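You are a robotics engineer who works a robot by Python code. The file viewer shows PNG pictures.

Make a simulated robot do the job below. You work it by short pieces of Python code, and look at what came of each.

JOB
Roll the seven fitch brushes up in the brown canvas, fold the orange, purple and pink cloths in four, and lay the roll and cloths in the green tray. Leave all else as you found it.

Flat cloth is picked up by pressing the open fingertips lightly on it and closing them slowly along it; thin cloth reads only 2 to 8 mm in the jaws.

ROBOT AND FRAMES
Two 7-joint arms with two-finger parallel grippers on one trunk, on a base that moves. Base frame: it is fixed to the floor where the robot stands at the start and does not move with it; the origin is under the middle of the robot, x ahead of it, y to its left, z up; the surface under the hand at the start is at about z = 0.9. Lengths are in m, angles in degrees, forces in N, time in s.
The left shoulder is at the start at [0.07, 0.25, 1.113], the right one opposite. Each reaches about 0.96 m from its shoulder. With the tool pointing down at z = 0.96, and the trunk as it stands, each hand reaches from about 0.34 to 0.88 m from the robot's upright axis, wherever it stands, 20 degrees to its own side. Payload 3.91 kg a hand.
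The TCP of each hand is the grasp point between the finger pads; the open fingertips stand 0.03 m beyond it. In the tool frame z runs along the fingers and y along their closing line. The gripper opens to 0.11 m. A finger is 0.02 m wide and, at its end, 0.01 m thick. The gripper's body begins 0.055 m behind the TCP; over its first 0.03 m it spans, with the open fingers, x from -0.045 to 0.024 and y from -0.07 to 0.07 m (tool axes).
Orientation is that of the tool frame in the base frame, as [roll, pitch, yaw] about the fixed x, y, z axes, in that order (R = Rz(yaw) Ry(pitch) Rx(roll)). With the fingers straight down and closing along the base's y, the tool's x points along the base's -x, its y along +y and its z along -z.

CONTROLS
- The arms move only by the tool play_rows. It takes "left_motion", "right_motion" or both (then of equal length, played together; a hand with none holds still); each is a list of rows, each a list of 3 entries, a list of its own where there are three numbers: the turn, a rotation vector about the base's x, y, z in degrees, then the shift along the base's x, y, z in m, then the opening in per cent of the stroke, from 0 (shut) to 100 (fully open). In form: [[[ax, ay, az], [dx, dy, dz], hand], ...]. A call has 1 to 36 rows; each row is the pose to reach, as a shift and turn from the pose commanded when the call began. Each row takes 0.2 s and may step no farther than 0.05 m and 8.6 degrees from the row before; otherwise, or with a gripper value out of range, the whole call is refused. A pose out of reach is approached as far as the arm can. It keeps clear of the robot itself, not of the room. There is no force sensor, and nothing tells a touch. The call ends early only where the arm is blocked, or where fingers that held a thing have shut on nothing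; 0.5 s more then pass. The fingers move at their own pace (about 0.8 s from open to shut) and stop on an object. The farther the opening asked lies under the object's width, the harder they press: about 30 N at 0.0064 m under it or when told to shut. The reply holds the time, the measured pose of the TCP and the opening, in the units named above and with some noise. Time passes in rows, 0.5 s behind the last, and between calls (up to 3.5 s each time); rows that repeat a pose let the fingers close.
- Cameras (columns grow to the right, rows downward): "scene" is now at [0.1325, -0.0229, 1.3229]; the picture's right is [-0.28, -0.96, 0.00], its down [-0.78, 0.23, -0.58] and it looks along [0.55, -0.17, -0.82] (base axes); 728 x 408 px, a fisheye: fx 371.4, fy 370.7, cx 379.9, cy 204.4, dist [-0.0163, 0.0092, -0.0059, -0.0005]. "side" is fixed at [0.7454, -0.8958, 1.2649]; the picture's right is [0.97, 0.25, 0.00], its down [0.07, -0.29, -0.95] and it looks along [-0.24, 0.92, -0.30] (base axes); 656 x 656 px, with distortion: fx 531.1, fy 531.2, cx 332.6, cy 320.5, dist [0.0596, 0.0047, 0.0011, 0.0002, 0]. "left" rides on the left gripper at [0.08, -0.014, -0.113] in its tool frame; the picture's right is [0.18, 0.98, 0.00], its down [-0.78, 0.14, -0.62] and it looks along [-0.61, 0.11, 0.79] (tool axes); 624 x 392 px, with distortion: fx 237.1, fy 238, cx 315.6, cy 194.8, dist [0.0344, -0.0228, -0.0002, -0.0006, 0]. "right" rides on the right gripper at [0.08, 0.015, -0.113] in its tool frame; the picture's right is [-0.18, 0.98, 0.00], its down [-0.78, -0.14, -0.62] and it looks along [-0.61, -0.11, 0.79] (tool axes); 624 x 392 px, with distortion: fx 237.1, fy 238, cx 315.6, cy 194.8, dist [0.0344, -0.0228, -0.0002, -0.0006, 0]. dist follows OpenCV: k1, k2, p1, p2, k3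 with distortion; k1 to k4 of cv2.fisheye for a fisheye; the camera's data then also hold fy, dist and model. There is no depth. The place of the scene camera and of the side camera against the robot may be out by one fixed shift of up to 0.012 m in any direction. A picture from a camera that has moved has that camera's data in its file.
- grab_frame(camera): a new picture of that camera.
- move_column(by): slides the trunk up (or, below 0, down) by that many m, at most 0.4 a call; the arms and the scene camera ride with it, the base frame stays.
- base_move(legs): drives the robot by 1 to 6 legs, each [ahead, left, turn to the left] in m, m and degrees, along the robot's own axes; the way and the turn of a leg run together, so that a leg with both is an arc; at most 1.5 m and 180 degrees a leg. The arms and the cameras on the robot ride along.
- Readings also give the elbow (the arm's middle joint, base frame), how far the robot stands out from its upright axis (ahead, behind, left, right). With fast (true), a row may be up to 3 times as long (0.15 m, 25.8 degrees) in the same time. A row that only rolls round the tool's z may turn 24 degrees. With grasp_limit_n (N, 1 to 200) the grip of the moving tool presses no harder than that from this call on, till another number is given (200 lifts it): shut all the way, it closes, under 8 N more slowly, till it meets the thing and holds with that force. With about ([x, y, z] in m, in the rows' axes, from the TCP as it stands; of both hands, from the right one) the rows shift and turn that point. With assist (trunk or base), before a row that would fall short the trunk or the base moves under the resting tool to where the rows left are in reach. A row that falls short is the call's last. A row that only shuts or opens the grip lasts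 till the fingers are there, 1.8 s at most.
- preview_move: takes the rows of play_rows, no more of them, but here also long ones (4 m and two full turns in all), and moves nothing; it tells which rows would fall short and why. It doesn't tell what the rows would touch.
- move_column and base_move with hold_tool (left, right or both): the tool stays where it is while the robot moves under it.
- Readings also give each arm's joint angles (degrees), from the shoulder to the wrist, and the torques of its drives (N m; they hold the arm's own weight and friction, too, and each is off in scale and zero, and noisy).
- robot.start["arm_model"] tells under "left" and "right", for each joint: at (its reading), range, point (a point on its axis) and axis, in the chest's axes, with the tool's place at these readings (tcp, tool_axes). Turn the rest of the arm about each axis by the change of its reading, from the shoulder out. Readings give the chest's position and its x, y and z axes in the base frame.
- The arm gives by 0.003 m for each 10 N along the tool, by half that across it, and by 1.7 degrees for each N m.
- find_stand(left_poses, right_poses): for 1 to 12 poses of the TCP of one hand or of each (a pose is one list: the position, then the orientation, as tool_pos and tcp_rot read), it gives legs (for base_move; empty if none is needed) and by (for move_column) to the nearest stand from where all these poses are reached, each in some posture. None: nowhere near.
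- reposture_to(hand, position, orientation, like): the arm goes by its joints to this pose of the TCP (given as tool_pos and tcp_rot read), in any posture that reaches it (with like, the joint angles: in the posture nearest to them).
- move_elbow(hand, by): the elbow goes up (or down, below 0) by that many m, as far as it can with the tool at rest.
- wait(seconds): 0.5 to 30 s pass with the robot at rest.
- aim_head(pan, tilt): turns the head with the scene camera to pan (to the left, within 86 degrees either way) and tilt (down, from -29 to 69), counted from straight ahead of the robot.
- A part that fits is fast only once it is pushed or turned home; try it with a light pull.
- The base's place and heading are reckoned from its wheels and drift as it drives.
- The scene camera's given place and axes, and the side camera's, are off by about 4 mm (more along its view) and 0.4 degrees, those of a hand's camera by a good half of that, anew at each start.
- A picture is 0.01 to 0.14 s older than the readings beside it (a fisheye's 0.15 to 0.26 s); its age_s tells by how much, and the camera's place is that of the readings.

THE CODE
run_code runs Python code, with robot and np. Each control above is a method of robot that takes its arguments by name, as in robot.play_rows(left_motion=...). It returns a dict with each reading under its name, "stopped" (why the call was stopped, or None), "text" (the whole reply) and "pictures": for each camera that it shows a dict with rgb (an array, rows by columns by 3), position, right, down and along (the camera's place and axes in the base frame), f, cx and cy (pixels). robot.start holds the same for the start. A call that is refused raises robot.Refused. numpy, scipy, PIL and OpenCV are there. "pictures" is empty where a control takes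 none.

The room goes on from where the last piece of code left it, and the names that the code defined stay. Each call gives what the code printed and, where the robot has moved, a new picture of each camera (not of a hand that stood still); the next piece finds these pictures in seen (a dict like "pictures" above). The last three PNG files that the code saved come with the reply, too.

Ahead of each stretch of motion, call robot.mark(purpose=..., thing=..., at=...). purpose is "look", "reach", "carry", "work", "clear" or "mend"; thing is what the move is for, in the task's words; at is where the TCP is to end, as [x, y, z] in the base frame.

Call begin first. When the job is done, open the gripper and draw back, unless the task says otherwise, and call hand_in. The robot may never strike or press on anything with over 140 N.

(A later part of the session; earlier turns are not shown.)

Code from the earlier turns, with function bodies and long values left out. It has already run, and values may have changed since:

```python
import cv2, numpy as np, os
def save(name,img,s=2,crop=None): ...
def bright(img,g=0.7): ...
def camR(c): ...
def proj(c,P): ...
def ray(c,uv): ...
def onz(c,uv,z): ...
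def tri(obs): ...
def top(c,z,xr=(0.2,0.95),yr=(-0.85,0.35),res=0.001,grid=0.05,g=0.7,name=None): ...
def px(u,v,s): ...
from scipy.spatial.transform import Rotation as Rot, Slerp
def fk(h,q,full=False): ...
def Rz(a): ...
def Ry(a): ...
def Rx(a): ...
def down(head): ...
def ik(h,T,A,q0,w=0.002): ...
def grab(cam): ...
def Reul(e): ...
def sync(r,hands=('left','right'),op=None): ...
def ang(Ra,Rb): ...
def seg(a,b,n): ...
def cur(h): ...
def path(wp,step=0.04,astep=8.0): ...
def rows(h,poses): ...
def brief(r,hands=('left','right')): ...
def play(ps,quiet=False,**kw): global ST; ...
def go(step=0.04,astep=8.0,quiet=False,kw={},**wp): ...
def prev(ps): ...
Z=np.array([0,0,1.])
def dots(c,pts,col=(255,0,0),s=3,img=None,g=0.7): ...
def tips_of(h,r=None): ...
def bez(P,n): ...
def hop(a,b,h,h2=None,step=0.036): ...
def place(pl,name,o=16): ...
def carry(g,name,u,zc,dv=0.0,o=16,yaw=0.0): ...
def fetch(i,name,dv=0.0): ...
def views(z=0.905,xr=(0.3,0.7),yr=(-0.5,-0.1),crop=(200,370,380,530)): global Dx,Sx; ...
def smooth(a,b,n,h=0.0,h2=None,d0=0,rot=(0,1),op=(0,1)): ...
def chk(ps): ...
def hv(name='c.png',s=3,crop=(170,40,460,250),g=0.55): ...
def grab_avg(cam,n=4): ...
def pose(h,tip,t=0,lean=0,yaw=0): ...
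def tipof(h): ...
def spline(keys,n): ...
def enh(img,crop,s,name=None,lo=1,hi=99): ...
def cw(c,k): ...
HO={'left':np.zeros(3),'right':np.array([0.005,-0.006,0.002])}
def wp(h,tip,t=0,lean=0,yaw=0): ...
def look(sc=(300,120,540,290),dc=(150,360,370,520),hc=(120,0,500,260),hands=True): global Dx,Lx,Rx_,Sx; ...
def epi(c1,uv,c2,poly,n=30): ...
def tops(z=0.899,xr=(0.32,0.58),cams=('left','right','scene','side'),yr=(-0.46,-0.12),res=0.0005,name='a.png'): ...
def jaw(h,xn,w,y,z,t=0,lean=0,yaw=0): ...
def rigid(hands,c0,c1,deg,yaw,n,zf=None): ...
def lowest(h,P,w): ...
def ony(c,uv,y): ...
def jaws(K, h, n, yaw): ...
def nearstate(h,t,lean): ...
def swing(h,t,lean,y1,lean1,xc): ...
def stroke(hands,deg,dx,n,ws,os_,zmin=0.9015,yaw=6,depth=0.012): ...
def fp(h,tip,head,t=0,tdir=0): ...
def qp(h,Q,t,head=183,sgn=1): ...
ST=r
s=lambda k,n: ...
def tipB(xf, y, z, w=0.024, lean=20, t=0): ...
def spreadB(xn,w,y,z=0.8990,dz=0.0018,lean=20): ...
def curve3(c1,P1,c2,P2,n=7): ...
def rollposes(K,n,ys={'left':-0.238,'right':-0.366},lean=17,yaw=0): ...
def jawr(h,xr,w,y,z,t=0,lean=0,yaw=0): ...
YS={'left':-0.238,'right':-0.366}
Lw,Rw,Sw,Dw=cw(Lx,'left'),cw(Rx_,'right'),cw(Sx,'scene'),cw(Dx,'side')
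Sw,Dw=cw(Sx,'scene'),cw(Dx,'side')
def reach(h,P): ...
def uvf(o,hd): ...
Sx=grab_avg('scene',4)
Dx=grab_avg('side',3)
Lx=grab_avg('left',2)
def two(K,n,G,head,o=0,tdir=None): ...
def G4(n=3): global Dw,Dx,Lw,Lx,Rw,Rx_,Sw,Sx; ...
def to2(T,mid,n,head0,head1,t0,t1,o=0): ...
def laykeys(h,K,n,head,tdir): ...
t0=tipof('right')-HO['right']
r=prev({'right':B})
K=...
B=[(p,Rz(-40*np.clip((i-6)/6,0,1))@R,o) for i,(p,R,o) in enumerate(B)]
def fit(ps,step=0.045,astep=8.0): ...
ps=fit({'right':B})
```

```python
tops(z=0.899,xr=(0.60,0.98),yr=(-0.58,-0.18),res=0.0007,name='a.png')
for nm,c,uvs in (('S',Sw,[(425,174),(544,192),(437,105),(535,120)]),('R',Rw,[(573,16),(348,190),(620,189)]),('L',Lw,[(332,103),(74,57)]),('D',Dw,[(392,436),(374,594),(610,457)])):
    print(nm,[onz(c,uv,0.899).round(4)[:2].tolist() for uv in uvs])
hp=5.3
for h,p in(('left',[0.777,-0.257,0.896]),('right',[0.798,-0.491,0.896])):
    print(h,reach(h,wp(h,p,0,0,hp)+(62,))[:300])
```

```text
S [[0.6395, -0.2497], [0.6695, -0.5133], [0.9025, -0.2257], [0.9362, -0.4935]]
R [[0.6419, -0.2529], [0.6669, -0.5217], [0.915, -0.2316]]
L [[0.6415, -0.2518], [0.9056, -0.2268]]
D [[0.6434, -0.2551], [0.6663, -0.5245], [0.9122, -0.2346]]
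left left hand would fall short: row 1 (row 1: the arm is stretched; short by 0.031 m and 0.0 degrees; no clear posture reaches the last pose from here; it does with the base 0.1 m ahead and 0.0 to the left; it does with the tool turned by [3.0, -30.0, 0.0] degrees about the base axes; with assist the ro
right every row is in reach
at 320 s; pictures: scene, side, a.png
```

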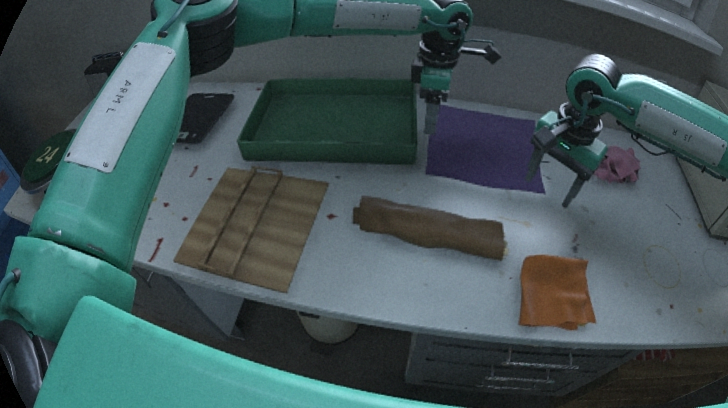

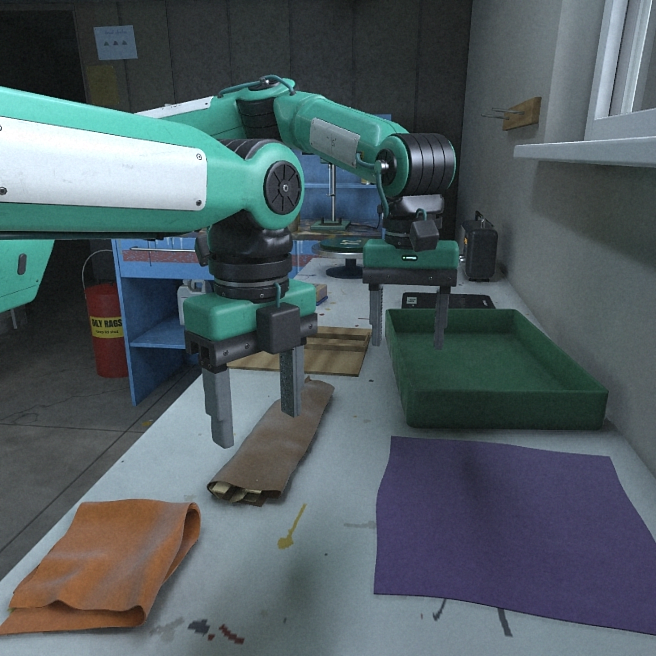

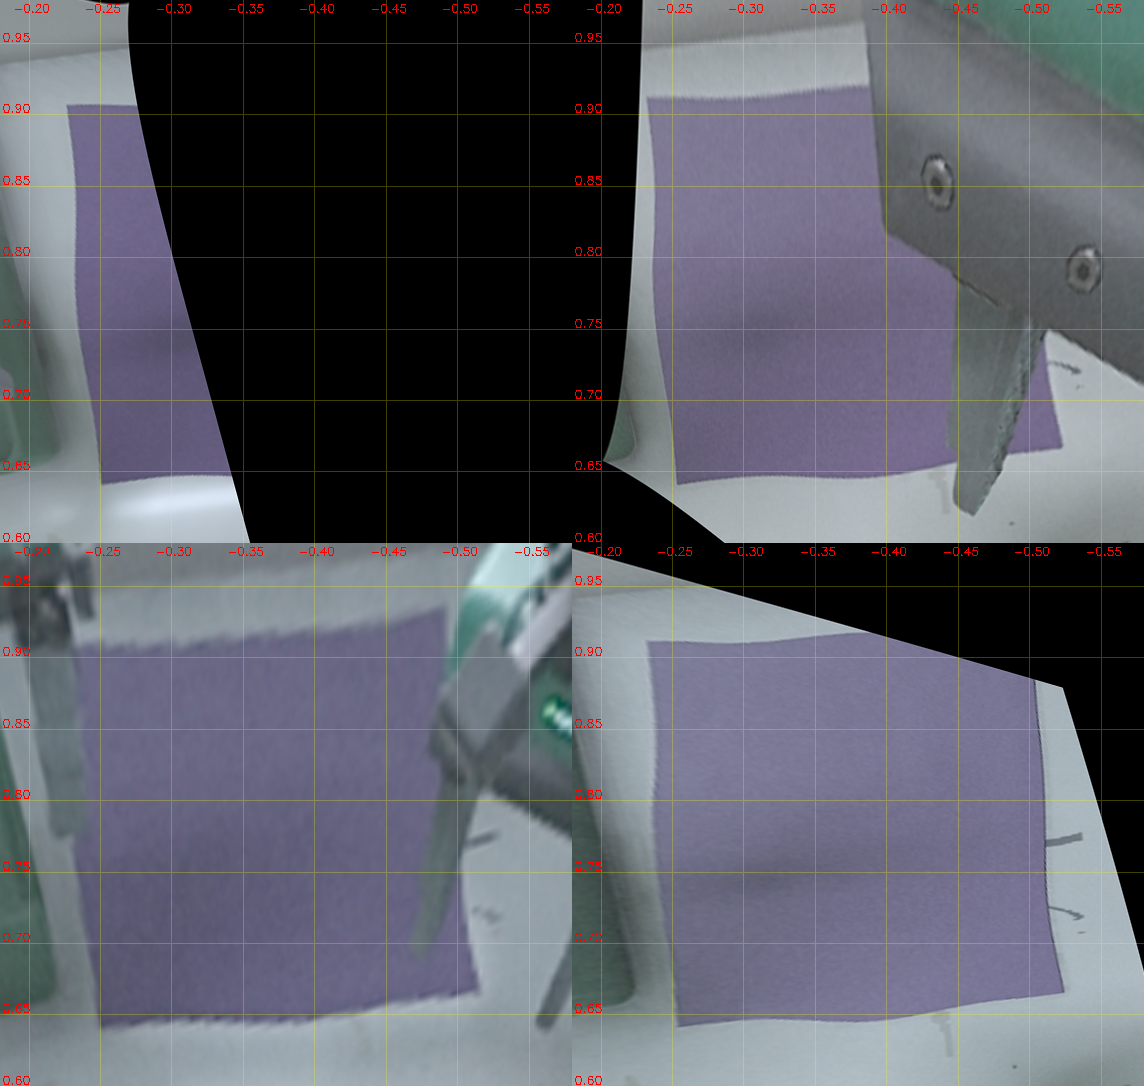

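```python
print({k:v for k,v in ST.items() if 'stand' in k or 'base' in k or 'ahead' in k or 'out' in k})
robot.mark(purpose='reach',thing='purple cloth (centre of its side edges)',at=[0.705,-0.246,1.06])
r=robot.base_move(legs=[[0.045,0,0]]); ST=r; sync(r); brief(r); print(r['stopped']); print({k:v for k,v in r.items() if 'base' in k or 'chest' in k})
PA={'left':np.array([0.776,-0.254,0]),'right':np.array([0.797,-0.490,0])}
hov={h:wp(h,PA[h]+Z*0.925,0,0,hp)+(64,) for h in PA}
ps=fit({h:smooth(cur(h),hov[h],8,0.0,0.05,rot=(0,0.9)) for h in PA}); chk(ps)
r=prev({h:ps[h]+[wp(h,PA[h]+Z*0.895,0,0,hp)+(64,)] for h in PA})
```

```text
{"right joints allow a turn about the tool's z of": [250.0, -80.0], 'stands out': [0.76, 0.29, 0.39, 0.58]}
left [ 0.705  -0.2454  1.0607] [-179.9, 0.1, -85.0] open 0.0665 err [0. 0. 0.] aerr 0.0 q [103.1, 10.7, -112.1, 67.1, -70.4, 77.4, -38.6] tq [29.25, 2.2, 6.82, -1.83, -0.08, 0.01, 0.02]
right [ 0.5993 -0.4815  1.0525] [179.8, -0.2, 149.6] open 0.0681 err [0. 0. 0.] aerr 0.0 q [98.4, 42.5, -100.8, 104.4, -85.3, 83.2, -83.1] tq [20.43, -0.51, 10.16, -0.47, 0.08, -0.09, 0.05]
None
{'chest position': [0.0132, -0.3434, 1.2442], 'chest axes': [[0.9956, 0.0936, -0.0044], [-0.0936, 0.9956, 0.0008], [0.0044, -0.0004, 1.0]]}
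left 8 max step 0.021 max turn 0.0
right 8 max step 0.038 max turn 7.5
every row is in reach
at 321 s; pictures: scene, right, left, side
```

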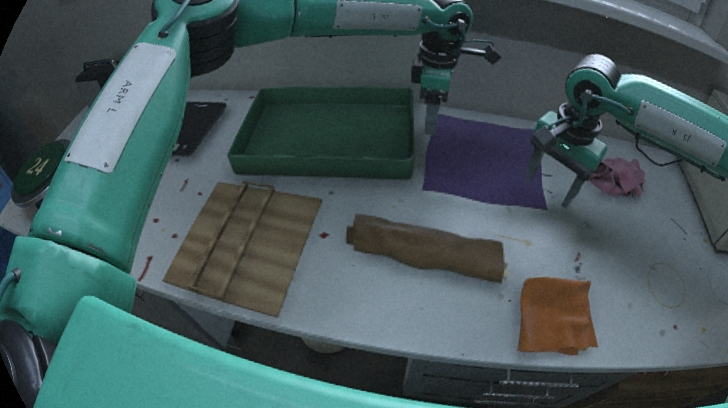

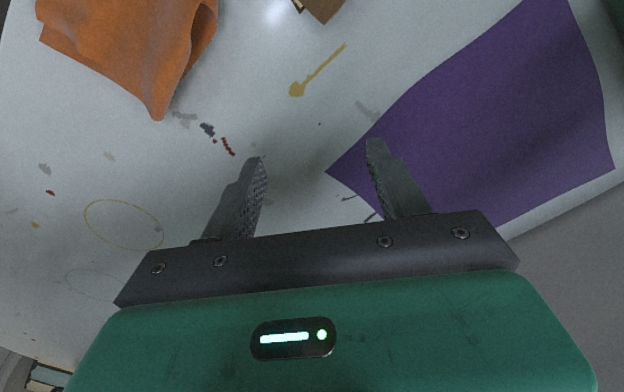

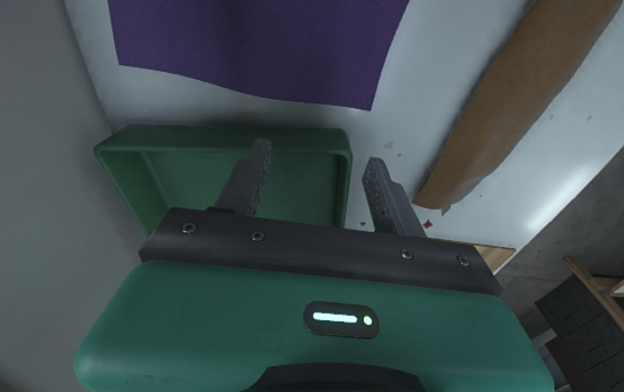

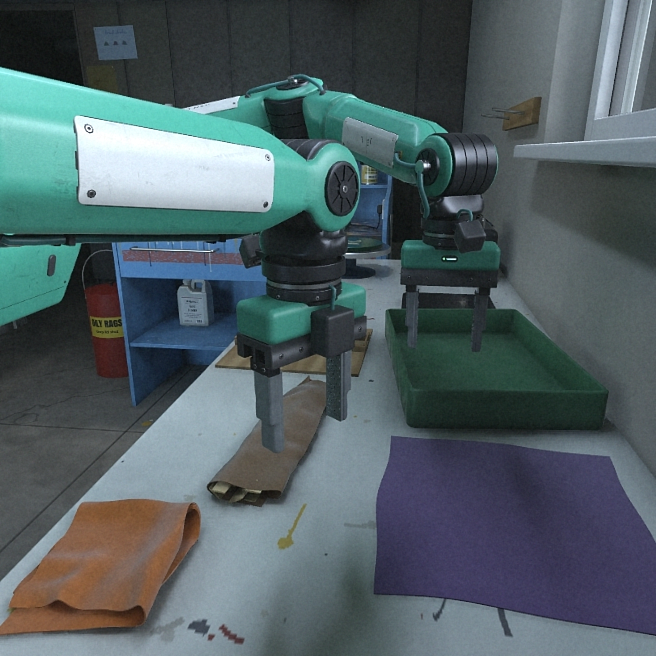

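```python
G4(3)
enh(Sx['rgb'],(430,0,728,130),4,'a.png'); enh(Dx['rgb'],(400,100,656,260),4,'b.png')
for uv in [(563,3),(600,18),(660,40),(715,60)]: print(uv,[onz(Sw,uv,z).round(3).tolist() for z in (1.24,1.26,1.28)])
for uv in [(515,146),(515,157),(600,163),(655,166),(655,141)]: print(uv,[ony(Dw,uv,y).round(3).tolist() for y in (0.2,0,-0.2,-0.4)])
for h in YS:
    C=np.array(ST['chest axes']).T; T_,A_,pts=fk(h,ST[h+'_joint angles'],True); print(h,[(C@p+ST['chest position']).round(3).tolist() for p in pts[3:]])
print(onz(Lw,(371,110),0.899),onz(Lw,(119,65),0.899),onz(Rw,(327,172),0.899),onz(Rw,(615,168),0.899),onz(Sw,(423,189),0.899),onz(Sw,(547,209),0.899))
```

```text
(563, 3) [[0.968, -0.474, 1.24], [0.892, -0.46, 1.26], [0.815, -0.446, 1.28]]
(600, 18) [[0.935, -0.557, 1.24], [0.861, -0.535, 1.26], [0.788, -0.513, 1.28]]
(660, 40) [[0.937, -0.712, 1.24], [0.863, -0.676, 1.26], [0.789, -0.64, 1.28]]
(715, 60) [[0.988, -0.911, 1.24], [0.909, -0.857, 1.26], [0.831, -0.803, 1.28]]
(515, 146) [[0.792, 0.2, 1.274], [0.78, 0.0, 1.272], [0.767, -0.2, 1.27], [0.755, -0.4, 1.268]]
(515, 157) [[0.794, 0.2, 1.255], [0.781, 0.0, 1.256], [0.769, -0.2, 1.258], [0.756, -0.4, 1.259]]
(600, 163) [[0.938, 0.2, 1.243], [0.899, 0.0, 1.246], [0.86, -0.2, 1.25], [0.821, -0.4, 1.254]]
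(655, 166) [[1.024, 0.2, 1.237], [0.97, 0.0, 1.241], [0.915, -0.2, 1.246], [0.86, -0.4, 1.251]]
(655, 141) [[1.017, 0.2, 1.277], [0.964, 0.0, 1.275], [0.91, -0.2, 1.272], [0.857, -0.4, 1.27]]
left [[0.436, 0.004, 1.327], [0.53, -0.068, 1.308], [0.7, -0.246, 1.254], [0.7, -0.246, 1.199]]
right [[0.43, -0.812, 1.285], [0.495, -0.712, 1.274], [0.595, -0.483, 1.246], [0.595, -0.483, 1.191]]
[ 0.6404 -0.2513  0.899 ] [ 0.9074 -0.2253  0.899 ] [ 0.67  -0.521  0.899] [ 0.9119 -0.2306  0.899 ] [ 0.6411 -0.2507  0.899 ] [ 0.6671 -0.516   0.899 ]
at 321 s; pictures: a.png, b.png
```

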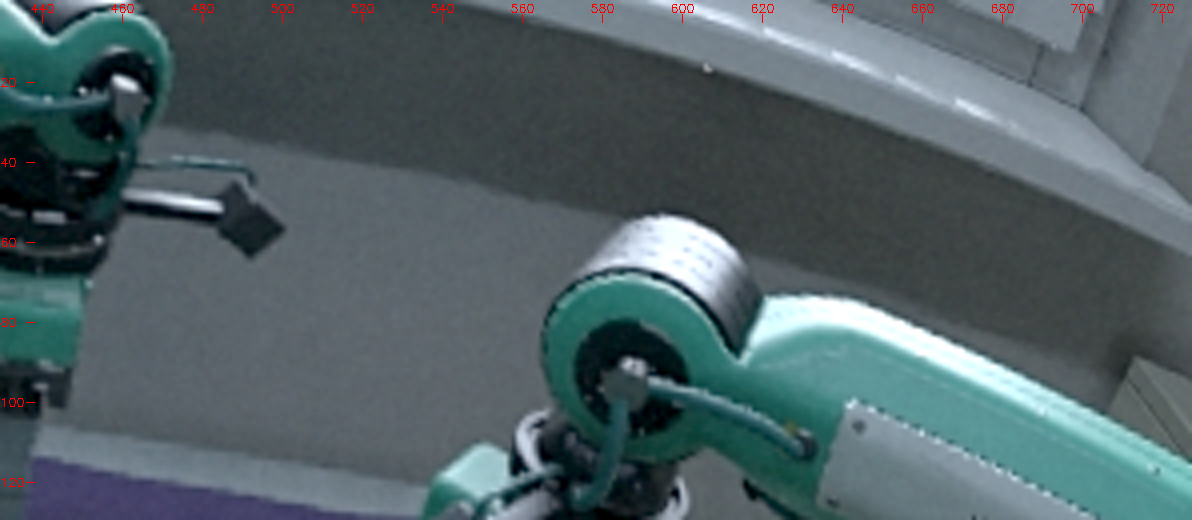

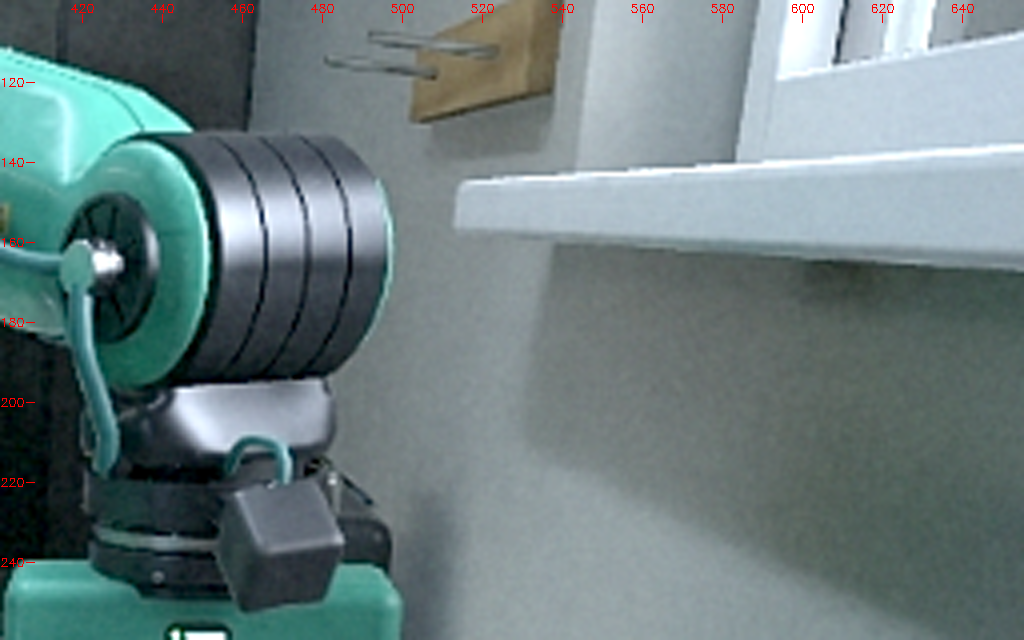

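```python
PA={'left':np.array([0.7755,-0.253,0]),'right':np.array([0.7985,-0.491,0])}
hov={h:wp(h,PA[h]+Z*0.915,0,0,hp)+(64,) for h in PA}
ps=fit({h:smooth(cur(h),hov[h],8,0.0,0.05,rot=(0,0.9))+[wp(h,PA[h]+Z*z,0,0,hp)+(64,) for z in (0.904,0.899,0.8962)] for h in PA}); chk(ps)
robot.mark(purpose='reach',thing='purple cloth (centre of its side edges)',at=ps['left'][-1][0].round(3).tolist())
r=play(ps)
G4(2); tops(z=0.899,xr=(0.60,0.98),yr=(-0.58,-0.18),res=0.0007,name='a.png',cams=('left','right'))
```

```text
left 11 max step 0.022 max turn 0.0
right 11 max step 0.039 max turn 7.5
left [ 0.7766 -0.2534  0.9287] [179.9, 0.1, -84.6] open 0.0695 err [ 0.0011 -0.0004  0.0025] aerr 0.2 q [86.9, -3.0, -113.2, 34.4, -72.6, 74.5, -54.3] tq [28.08, 1.43, 1.98, -1.7, -0.33, -0.09, -0.02]
right [ 0.8035 -0.4972  0.9314] [-180.0, 0.0, 95.3] open 0.0701 err [ 0.     -0.0002  0.0032] aerr 0.0 q [85.4, 21.7, -102.4, 50.2, -84.3, 76.3, -61.7] tq [23.25, 0.46, 5.36, -0.6, 0.09, -0.27, -0.06]
at 324 s; pictures: scene, right, left, side, a.png
```

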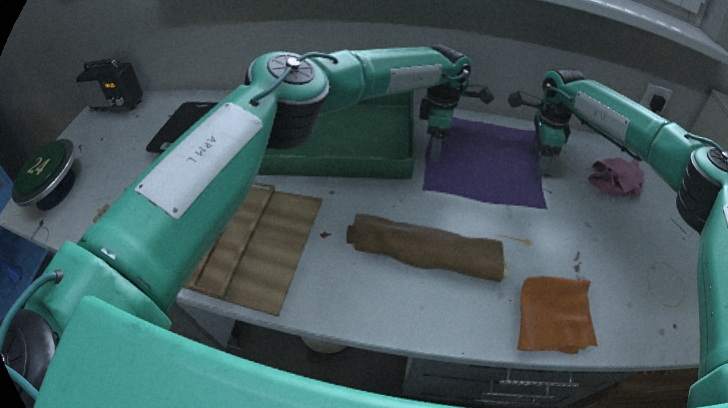

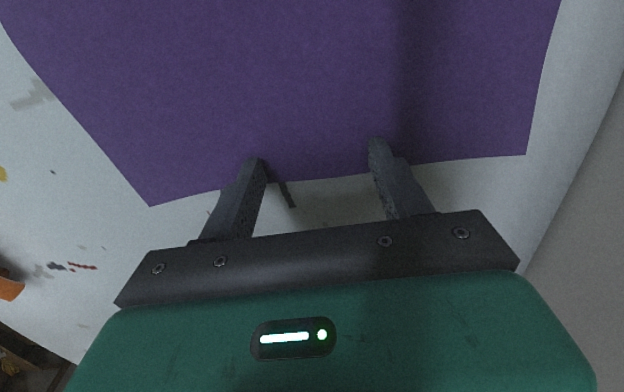

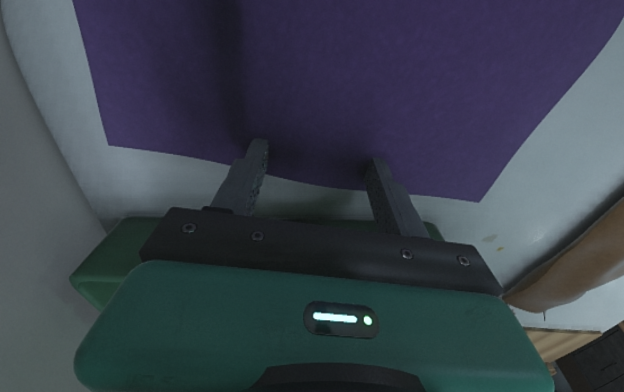

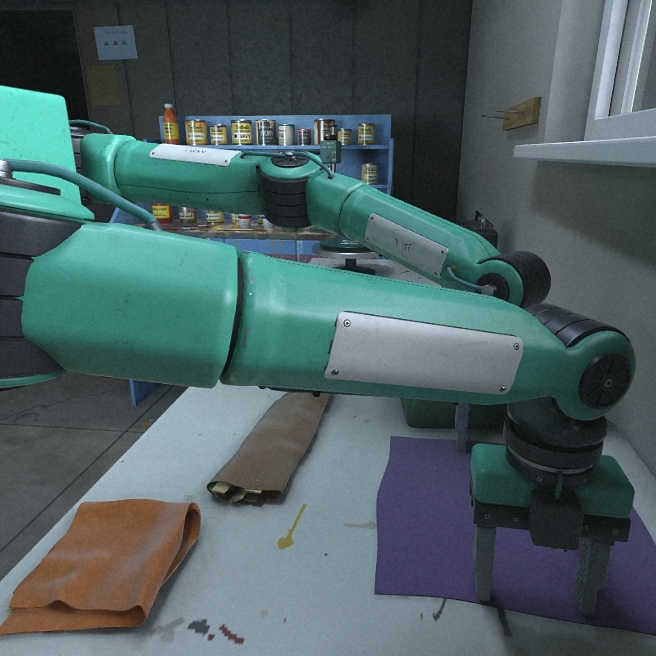

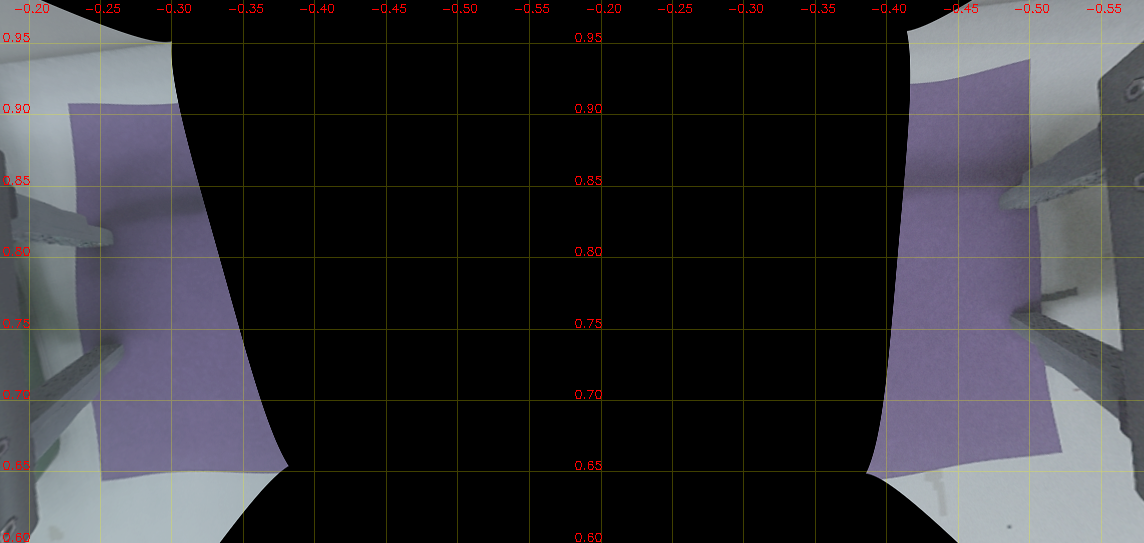

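```python
ps={h:[wp(h,PA[h]+Z*(0.8962+0.0004*k/11),0,0,hp)+(64*(1-k/11),) for k in list(range(1,12))+[11]] for h in PA}
robot.mark(purpose='work',thing='purple cloth (fold in half)',at=ps['left'][-1][0].round(3).tolist())
play(ps)
up,vp=uvf(0,hp)
if min(ST['left_opening'],ST['right_opening'])>0.001:
    K=[(0,0,0.8966),(-0.004,-0.002,0.925),(-0.022,-0.008,0.98),(-0.055,-0.014,1.018)]
    ps={h:[wp(h,PA[h]+k[0]*up+k[1]*vp+Z*k[2],0,0,hp)+(0,) for k in spline(K,8)] for h in PA}
    robot.mark(purpose='work',thing='purple cloth (fold in half)',at=ps['left'][-1][0].round(3).tolist())
    play(ps)
G4(3); enh(Dx['rgb'],(380,380,620,620),4.5,'b.png',hi=80); enh(Sx['rgb'],(400,90,600,220),6,'a.png')
```

```text
left [ 0.7766 -0.2536  0.9288] [-179.8, 0.0, -84.5] open 0.0029 err [ 0.0011 -0.0006  0.0022] aerr 0.3 q [87.0, -2.7, -113.2, 35.1, -72.8, 74.1, -53.8] tq [27.12, 1.53, 2.26, -1.69, -0.14, 0.41, -0.01]
right [ 0.8043 -0.4963  0.9312] [-180.0, -0.3, 95.6] open 0.0036 err [0.0008 0.0007 0.0026] aerr 0.4 q [85.3, 21.7, -102.2, 50.0, -84.2, 76.2, -62.1] tq [23.24, 1.54, 5.84, -0.87, -0.12, -0.11, -0.01]
left [ 0.7231 -0.2723  1.048 ] [-180.0, 0.0, -84.5] open 0.0029 err [ 0.0011 -0.0003  0.    ] aerr 0.2 q [100.7, 5.7, -111.7, 59.7, -70.2, 77.9, -39.9] tq [29.67, 3.12, 5.12, -3.02, -0.4, 0.5, -0.01]
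right [ 0.7508 -0.5154  1.0495] [-179.8, -0.1, 95.4] open 0.0036 err [ 0.0008  0.0006 -0.0005] aerr 0.2 q [95.7, 33.0, -100.3, 71.6, -83.1, 84.6, -52.2] tq [25.82, 1.68, 8.61, -1.8, -0.39, 0.33, -0.05]
at 338 s; pictures: scene, right, left, side, b.png, a.png
```

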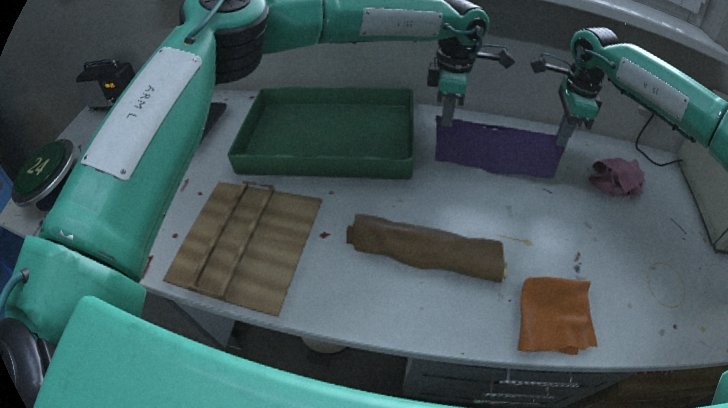

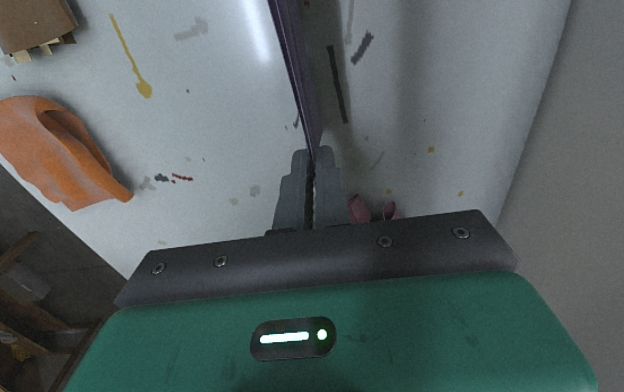

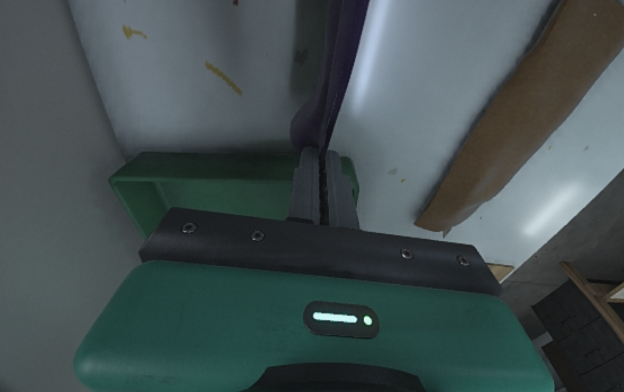

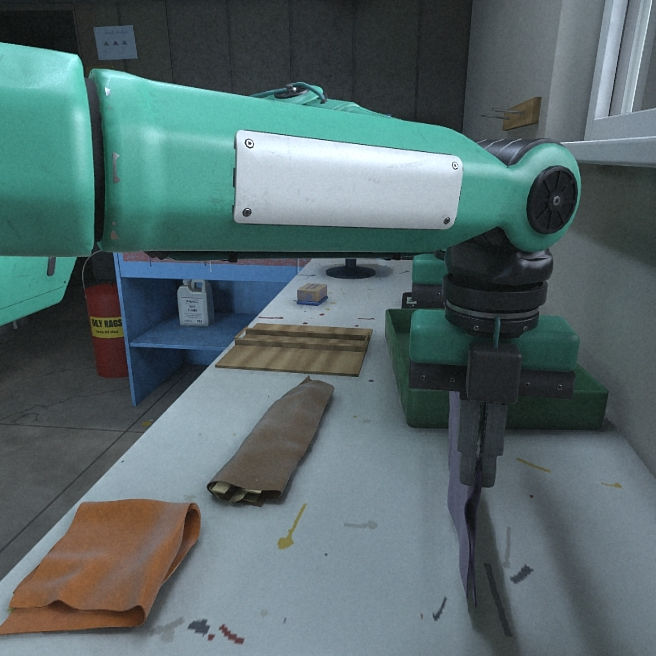

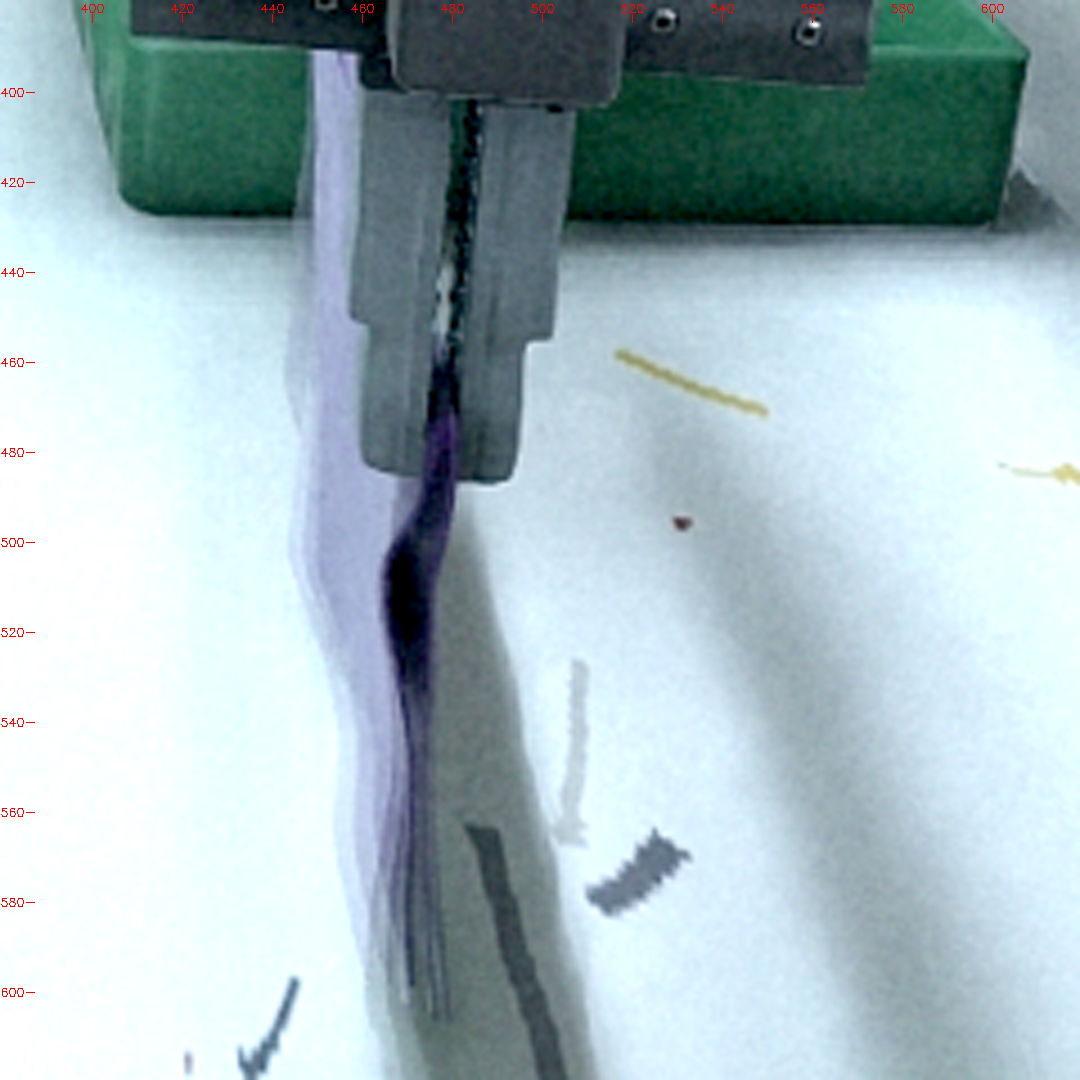

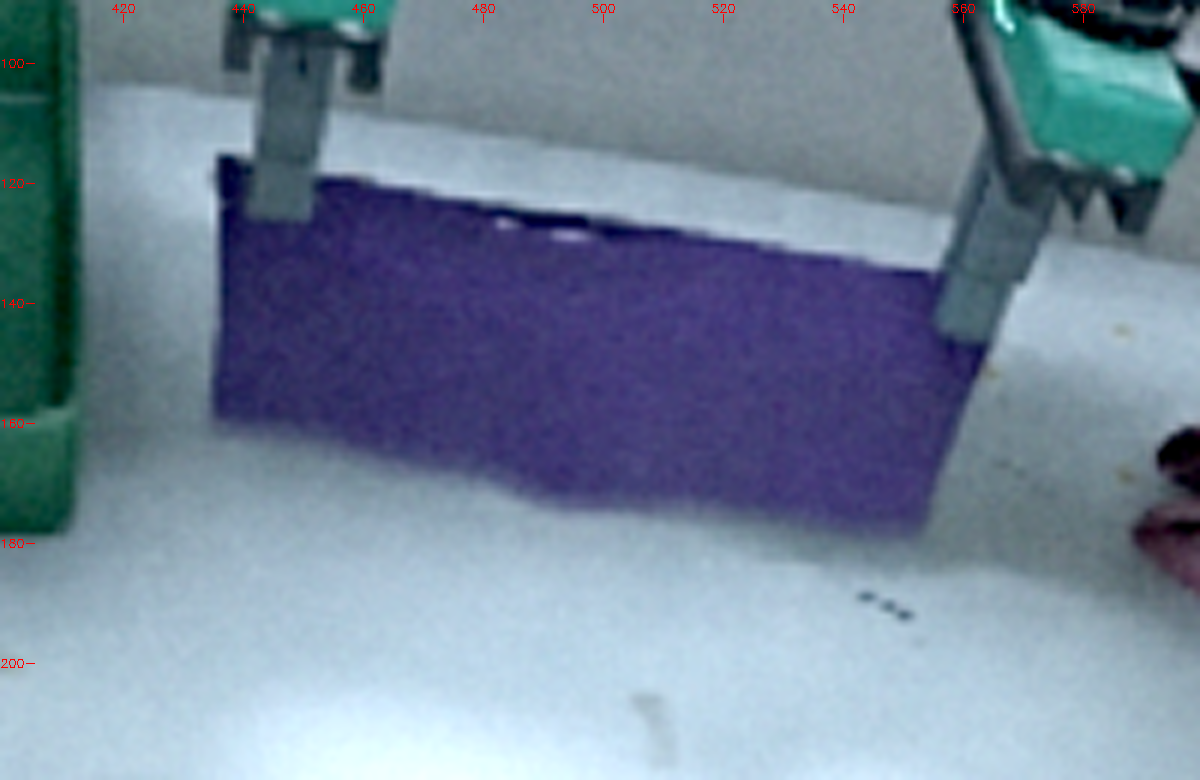

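```python
P0_={h:(tipof(h)-HO[h])*[1,1,0] for h in YS}
def twoj(K,n,G,yaw,lean=0):
    """jaws-orientation pair. K rows: du,dv,z,tilt,open%"""
    uu,vv=uvf(0,yaw)
    return {h:[wp(h,G[h]+k[0]*uu+k[1]*vv+Z*k[2],k[3],lean,yaw)+(max(0,k[4]),) for k in spline(K,n)] for h in G}
K=[(0,0,1.018,0,0),(-0.018,0,1.003,7,0),(-0.052,0,0.977,16,0),(-0.086,0,0.945,25,0),(-0.112,0,0.911,31,0)]
ps=twoj(K,10,P0_,hp)
K2=[(-0.112,0,0.911,31,0),(-0.116,0,0.914,31,18),(-0.128,0,0.919,31,32),(-0.139,0,0.936,28,40),(-0.135,0,0.97,18,46)]
p2=twoj(K2,8,P0_,hp); ps={h:ps[h]+[ps[h][-1]]+p2[h] for h in ps}; chk(ps); r=prev(ps); print([lowest('left',P,P[2]*0.0011) for P in ps['left'][9:16]])
if 'every row' in r['text']:
    robot.mark(purpose='work',thing='purple cloth (fold in half)',at=ps['left'][9][0].round(3).tolist())
    play({h:ps[h][:11] for h in ps},quiet=True)
    robot.mark(purpose='clear',thing='purple cloth',at=ps['left'][-1][0].round(3).tolist())
    play({h:ps[h][11:] for h in ps})
G4(3); tops(z=0.902,xr=(0.54,0.80),yr=(-0.58,-0.20),res=0.0006,name='a.png')
```

```text
left 19 max step 0.022 max turn 6.1
right 19 max step 0.022 max turn 6.1
every row is in reach
[[0.9058, 0.9468], [0.9058, 0.9468], [0.9044, 0.9481], [0.9038, 0.9498], [0.9036, 0.9518], [0.9048, 0.9548], [0.9106, 0.9631]]
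left [ 0.5785 -0.2858  0.9977] [-162.2, 0.3, -84.7] open 0.0509 err [ 0.0001 -0.0005 -0.0008] aerr 0.4 q [109.5, 12.2, -122.7, 103.5, -96.8, 58.4, 2.6] tq [23.96, 1.38, 6.92, -1.82, -0.37, -0.02, 0.0]
right [ 0.6062 -0.5295  1.0002] [162.1, 0.0, 95.4] open 0.0506 err [-0.0002 -0.0002 -0.0003] aerr 0.1 q [95.7, 51.7, -106.8, 114.7, -109.1, 69.7, -22.3] tq [17.65, -0.55, 9.64, 0.55, -0.21, -0.24, 0.08]
at 344 s; pictures: scene, right, left, side, a.png
```

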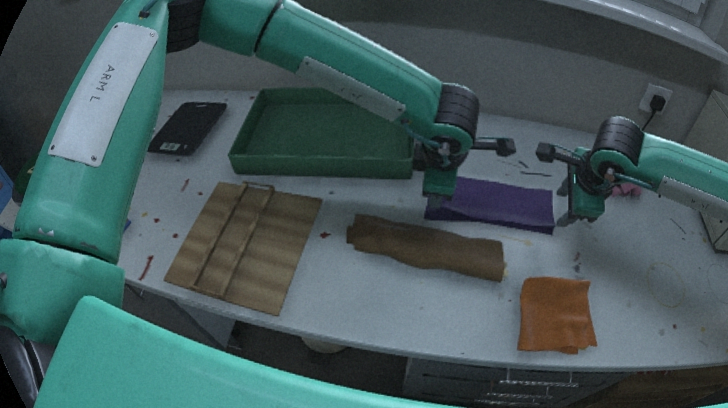

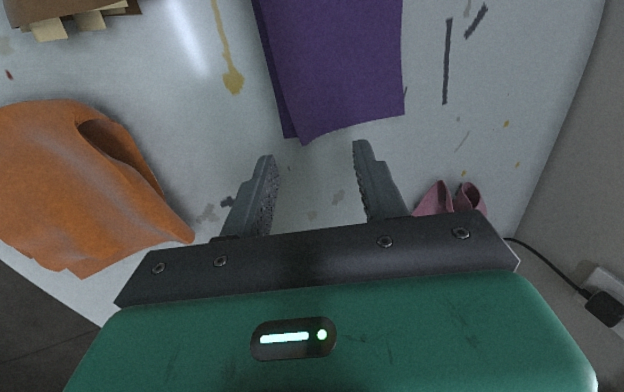

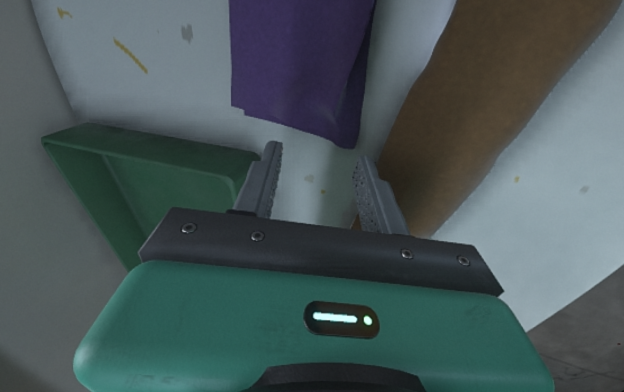

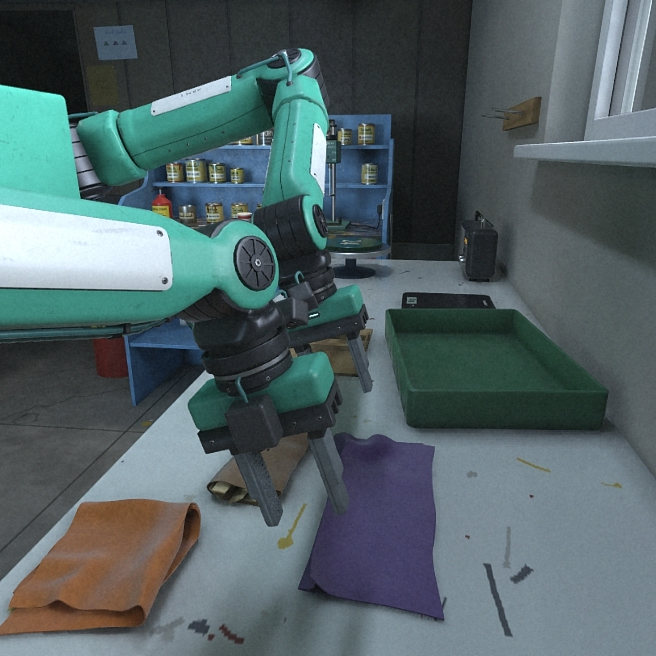

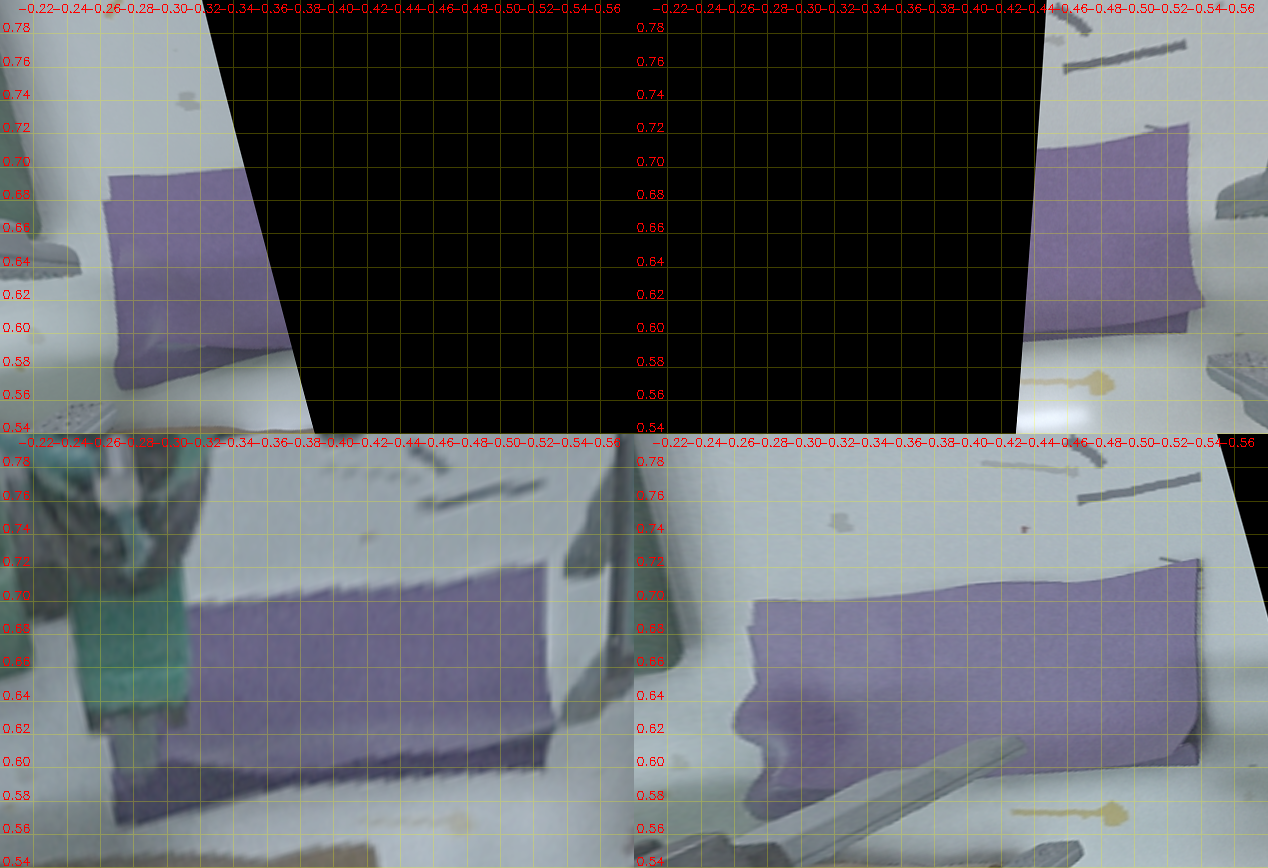

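```python
a=np.array([0.650,-0.400,0]); o0=64; H=185.5
p0=fp('right',a+Z*0.912,H)+(o0,)
B=smooth(cur('right'),p0,12,0.03,0.06,rot=(0,0.92),op=(0,0.8))+[fp('right',a+Z*z,H)+(o0,) for z in (0.902,0.8974,0.8974)]
B+=[fp('right',a+Z*(0.8974+0.0006*k/11),H)+(o0*(1-k/11),) for k in list(range(1,12))+[11]]
pl=wp('left',[0.55,-0.15,1.03],5,0,hp)+(50,)
A=smooth(cur('left'),pl,6,0.02,0.0); A+=[A[-1]]*(len(B)-len(A))
ps=fit({'left':A,'right':B}); chk(ps); r=prev(ps)
if 'every row' in r['text']:
    robot.mark(purpose='reach',thing='purple cloth (middle of the doubled strip)',at=B[-1][0].round(3).tolist())
    play(ps)
    if ST['right_opening']>0.001:
        B=[fp('right',a+Z*(0.898+0.125*s(k,8)),H)+(0,) for k in range(1,9)]
        robot.mark(purpose='work',thing='purple cloth (fold in four)',at=B[-1][0].round(3).tolist())
        play({'right':B})
G4(3); enh(Dx['rgb'],(280,370,480,560),5.5,'b.png',hi=70); enh(Lx['rgb'],(200,0,420,140),5,'a.png',hi=70)
```

```text
left 28 max step 0.031 max turn 2.0
right 28 max step 0.019 max turn 7.8
every row is in reach
left [ 0.5472 -0.1503  1.0593] [-174.9, 0.1, -84.9] open 0.0539 err [-0.0002 -0.0001 -0.0006] aerr 0.2 q [116.2, 32.8, -121.8, 109.8, -79.2, 65.9, -20.5] tq [21.78, -2.19, 7.45, -2.24, -0.02, 0.1, 0.04]
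right [ 0.6553 -0.4052  0.9312] [-179.8, 0.0, -174.3] open 0.0067 err [0.0003 0.0008 0.0012] aerr 0.3 q [90.1, 26.7, -108.1, 85.8, -88.8, 72.1, -121.4] tq [21.45, -0.08, 8.44, -0.23, 0.13, -0.3, -0.02]
right [ 0.6557 -0.4062  1.0547] [-179.9, -0.1, -174.4] open 0.0065 err [ 0.0007 -0.0002 -0.0003] aerr 0.2 q [99.8, 28.7, -103.5, 88.8, -81.4, 81.4, -121.7] tq [23.23, 0.39, 9.67, -1.31, 0.19, 0.0, -0.04]
at 360 s; pictures: scene, right, left, side, b.png, a.png
```

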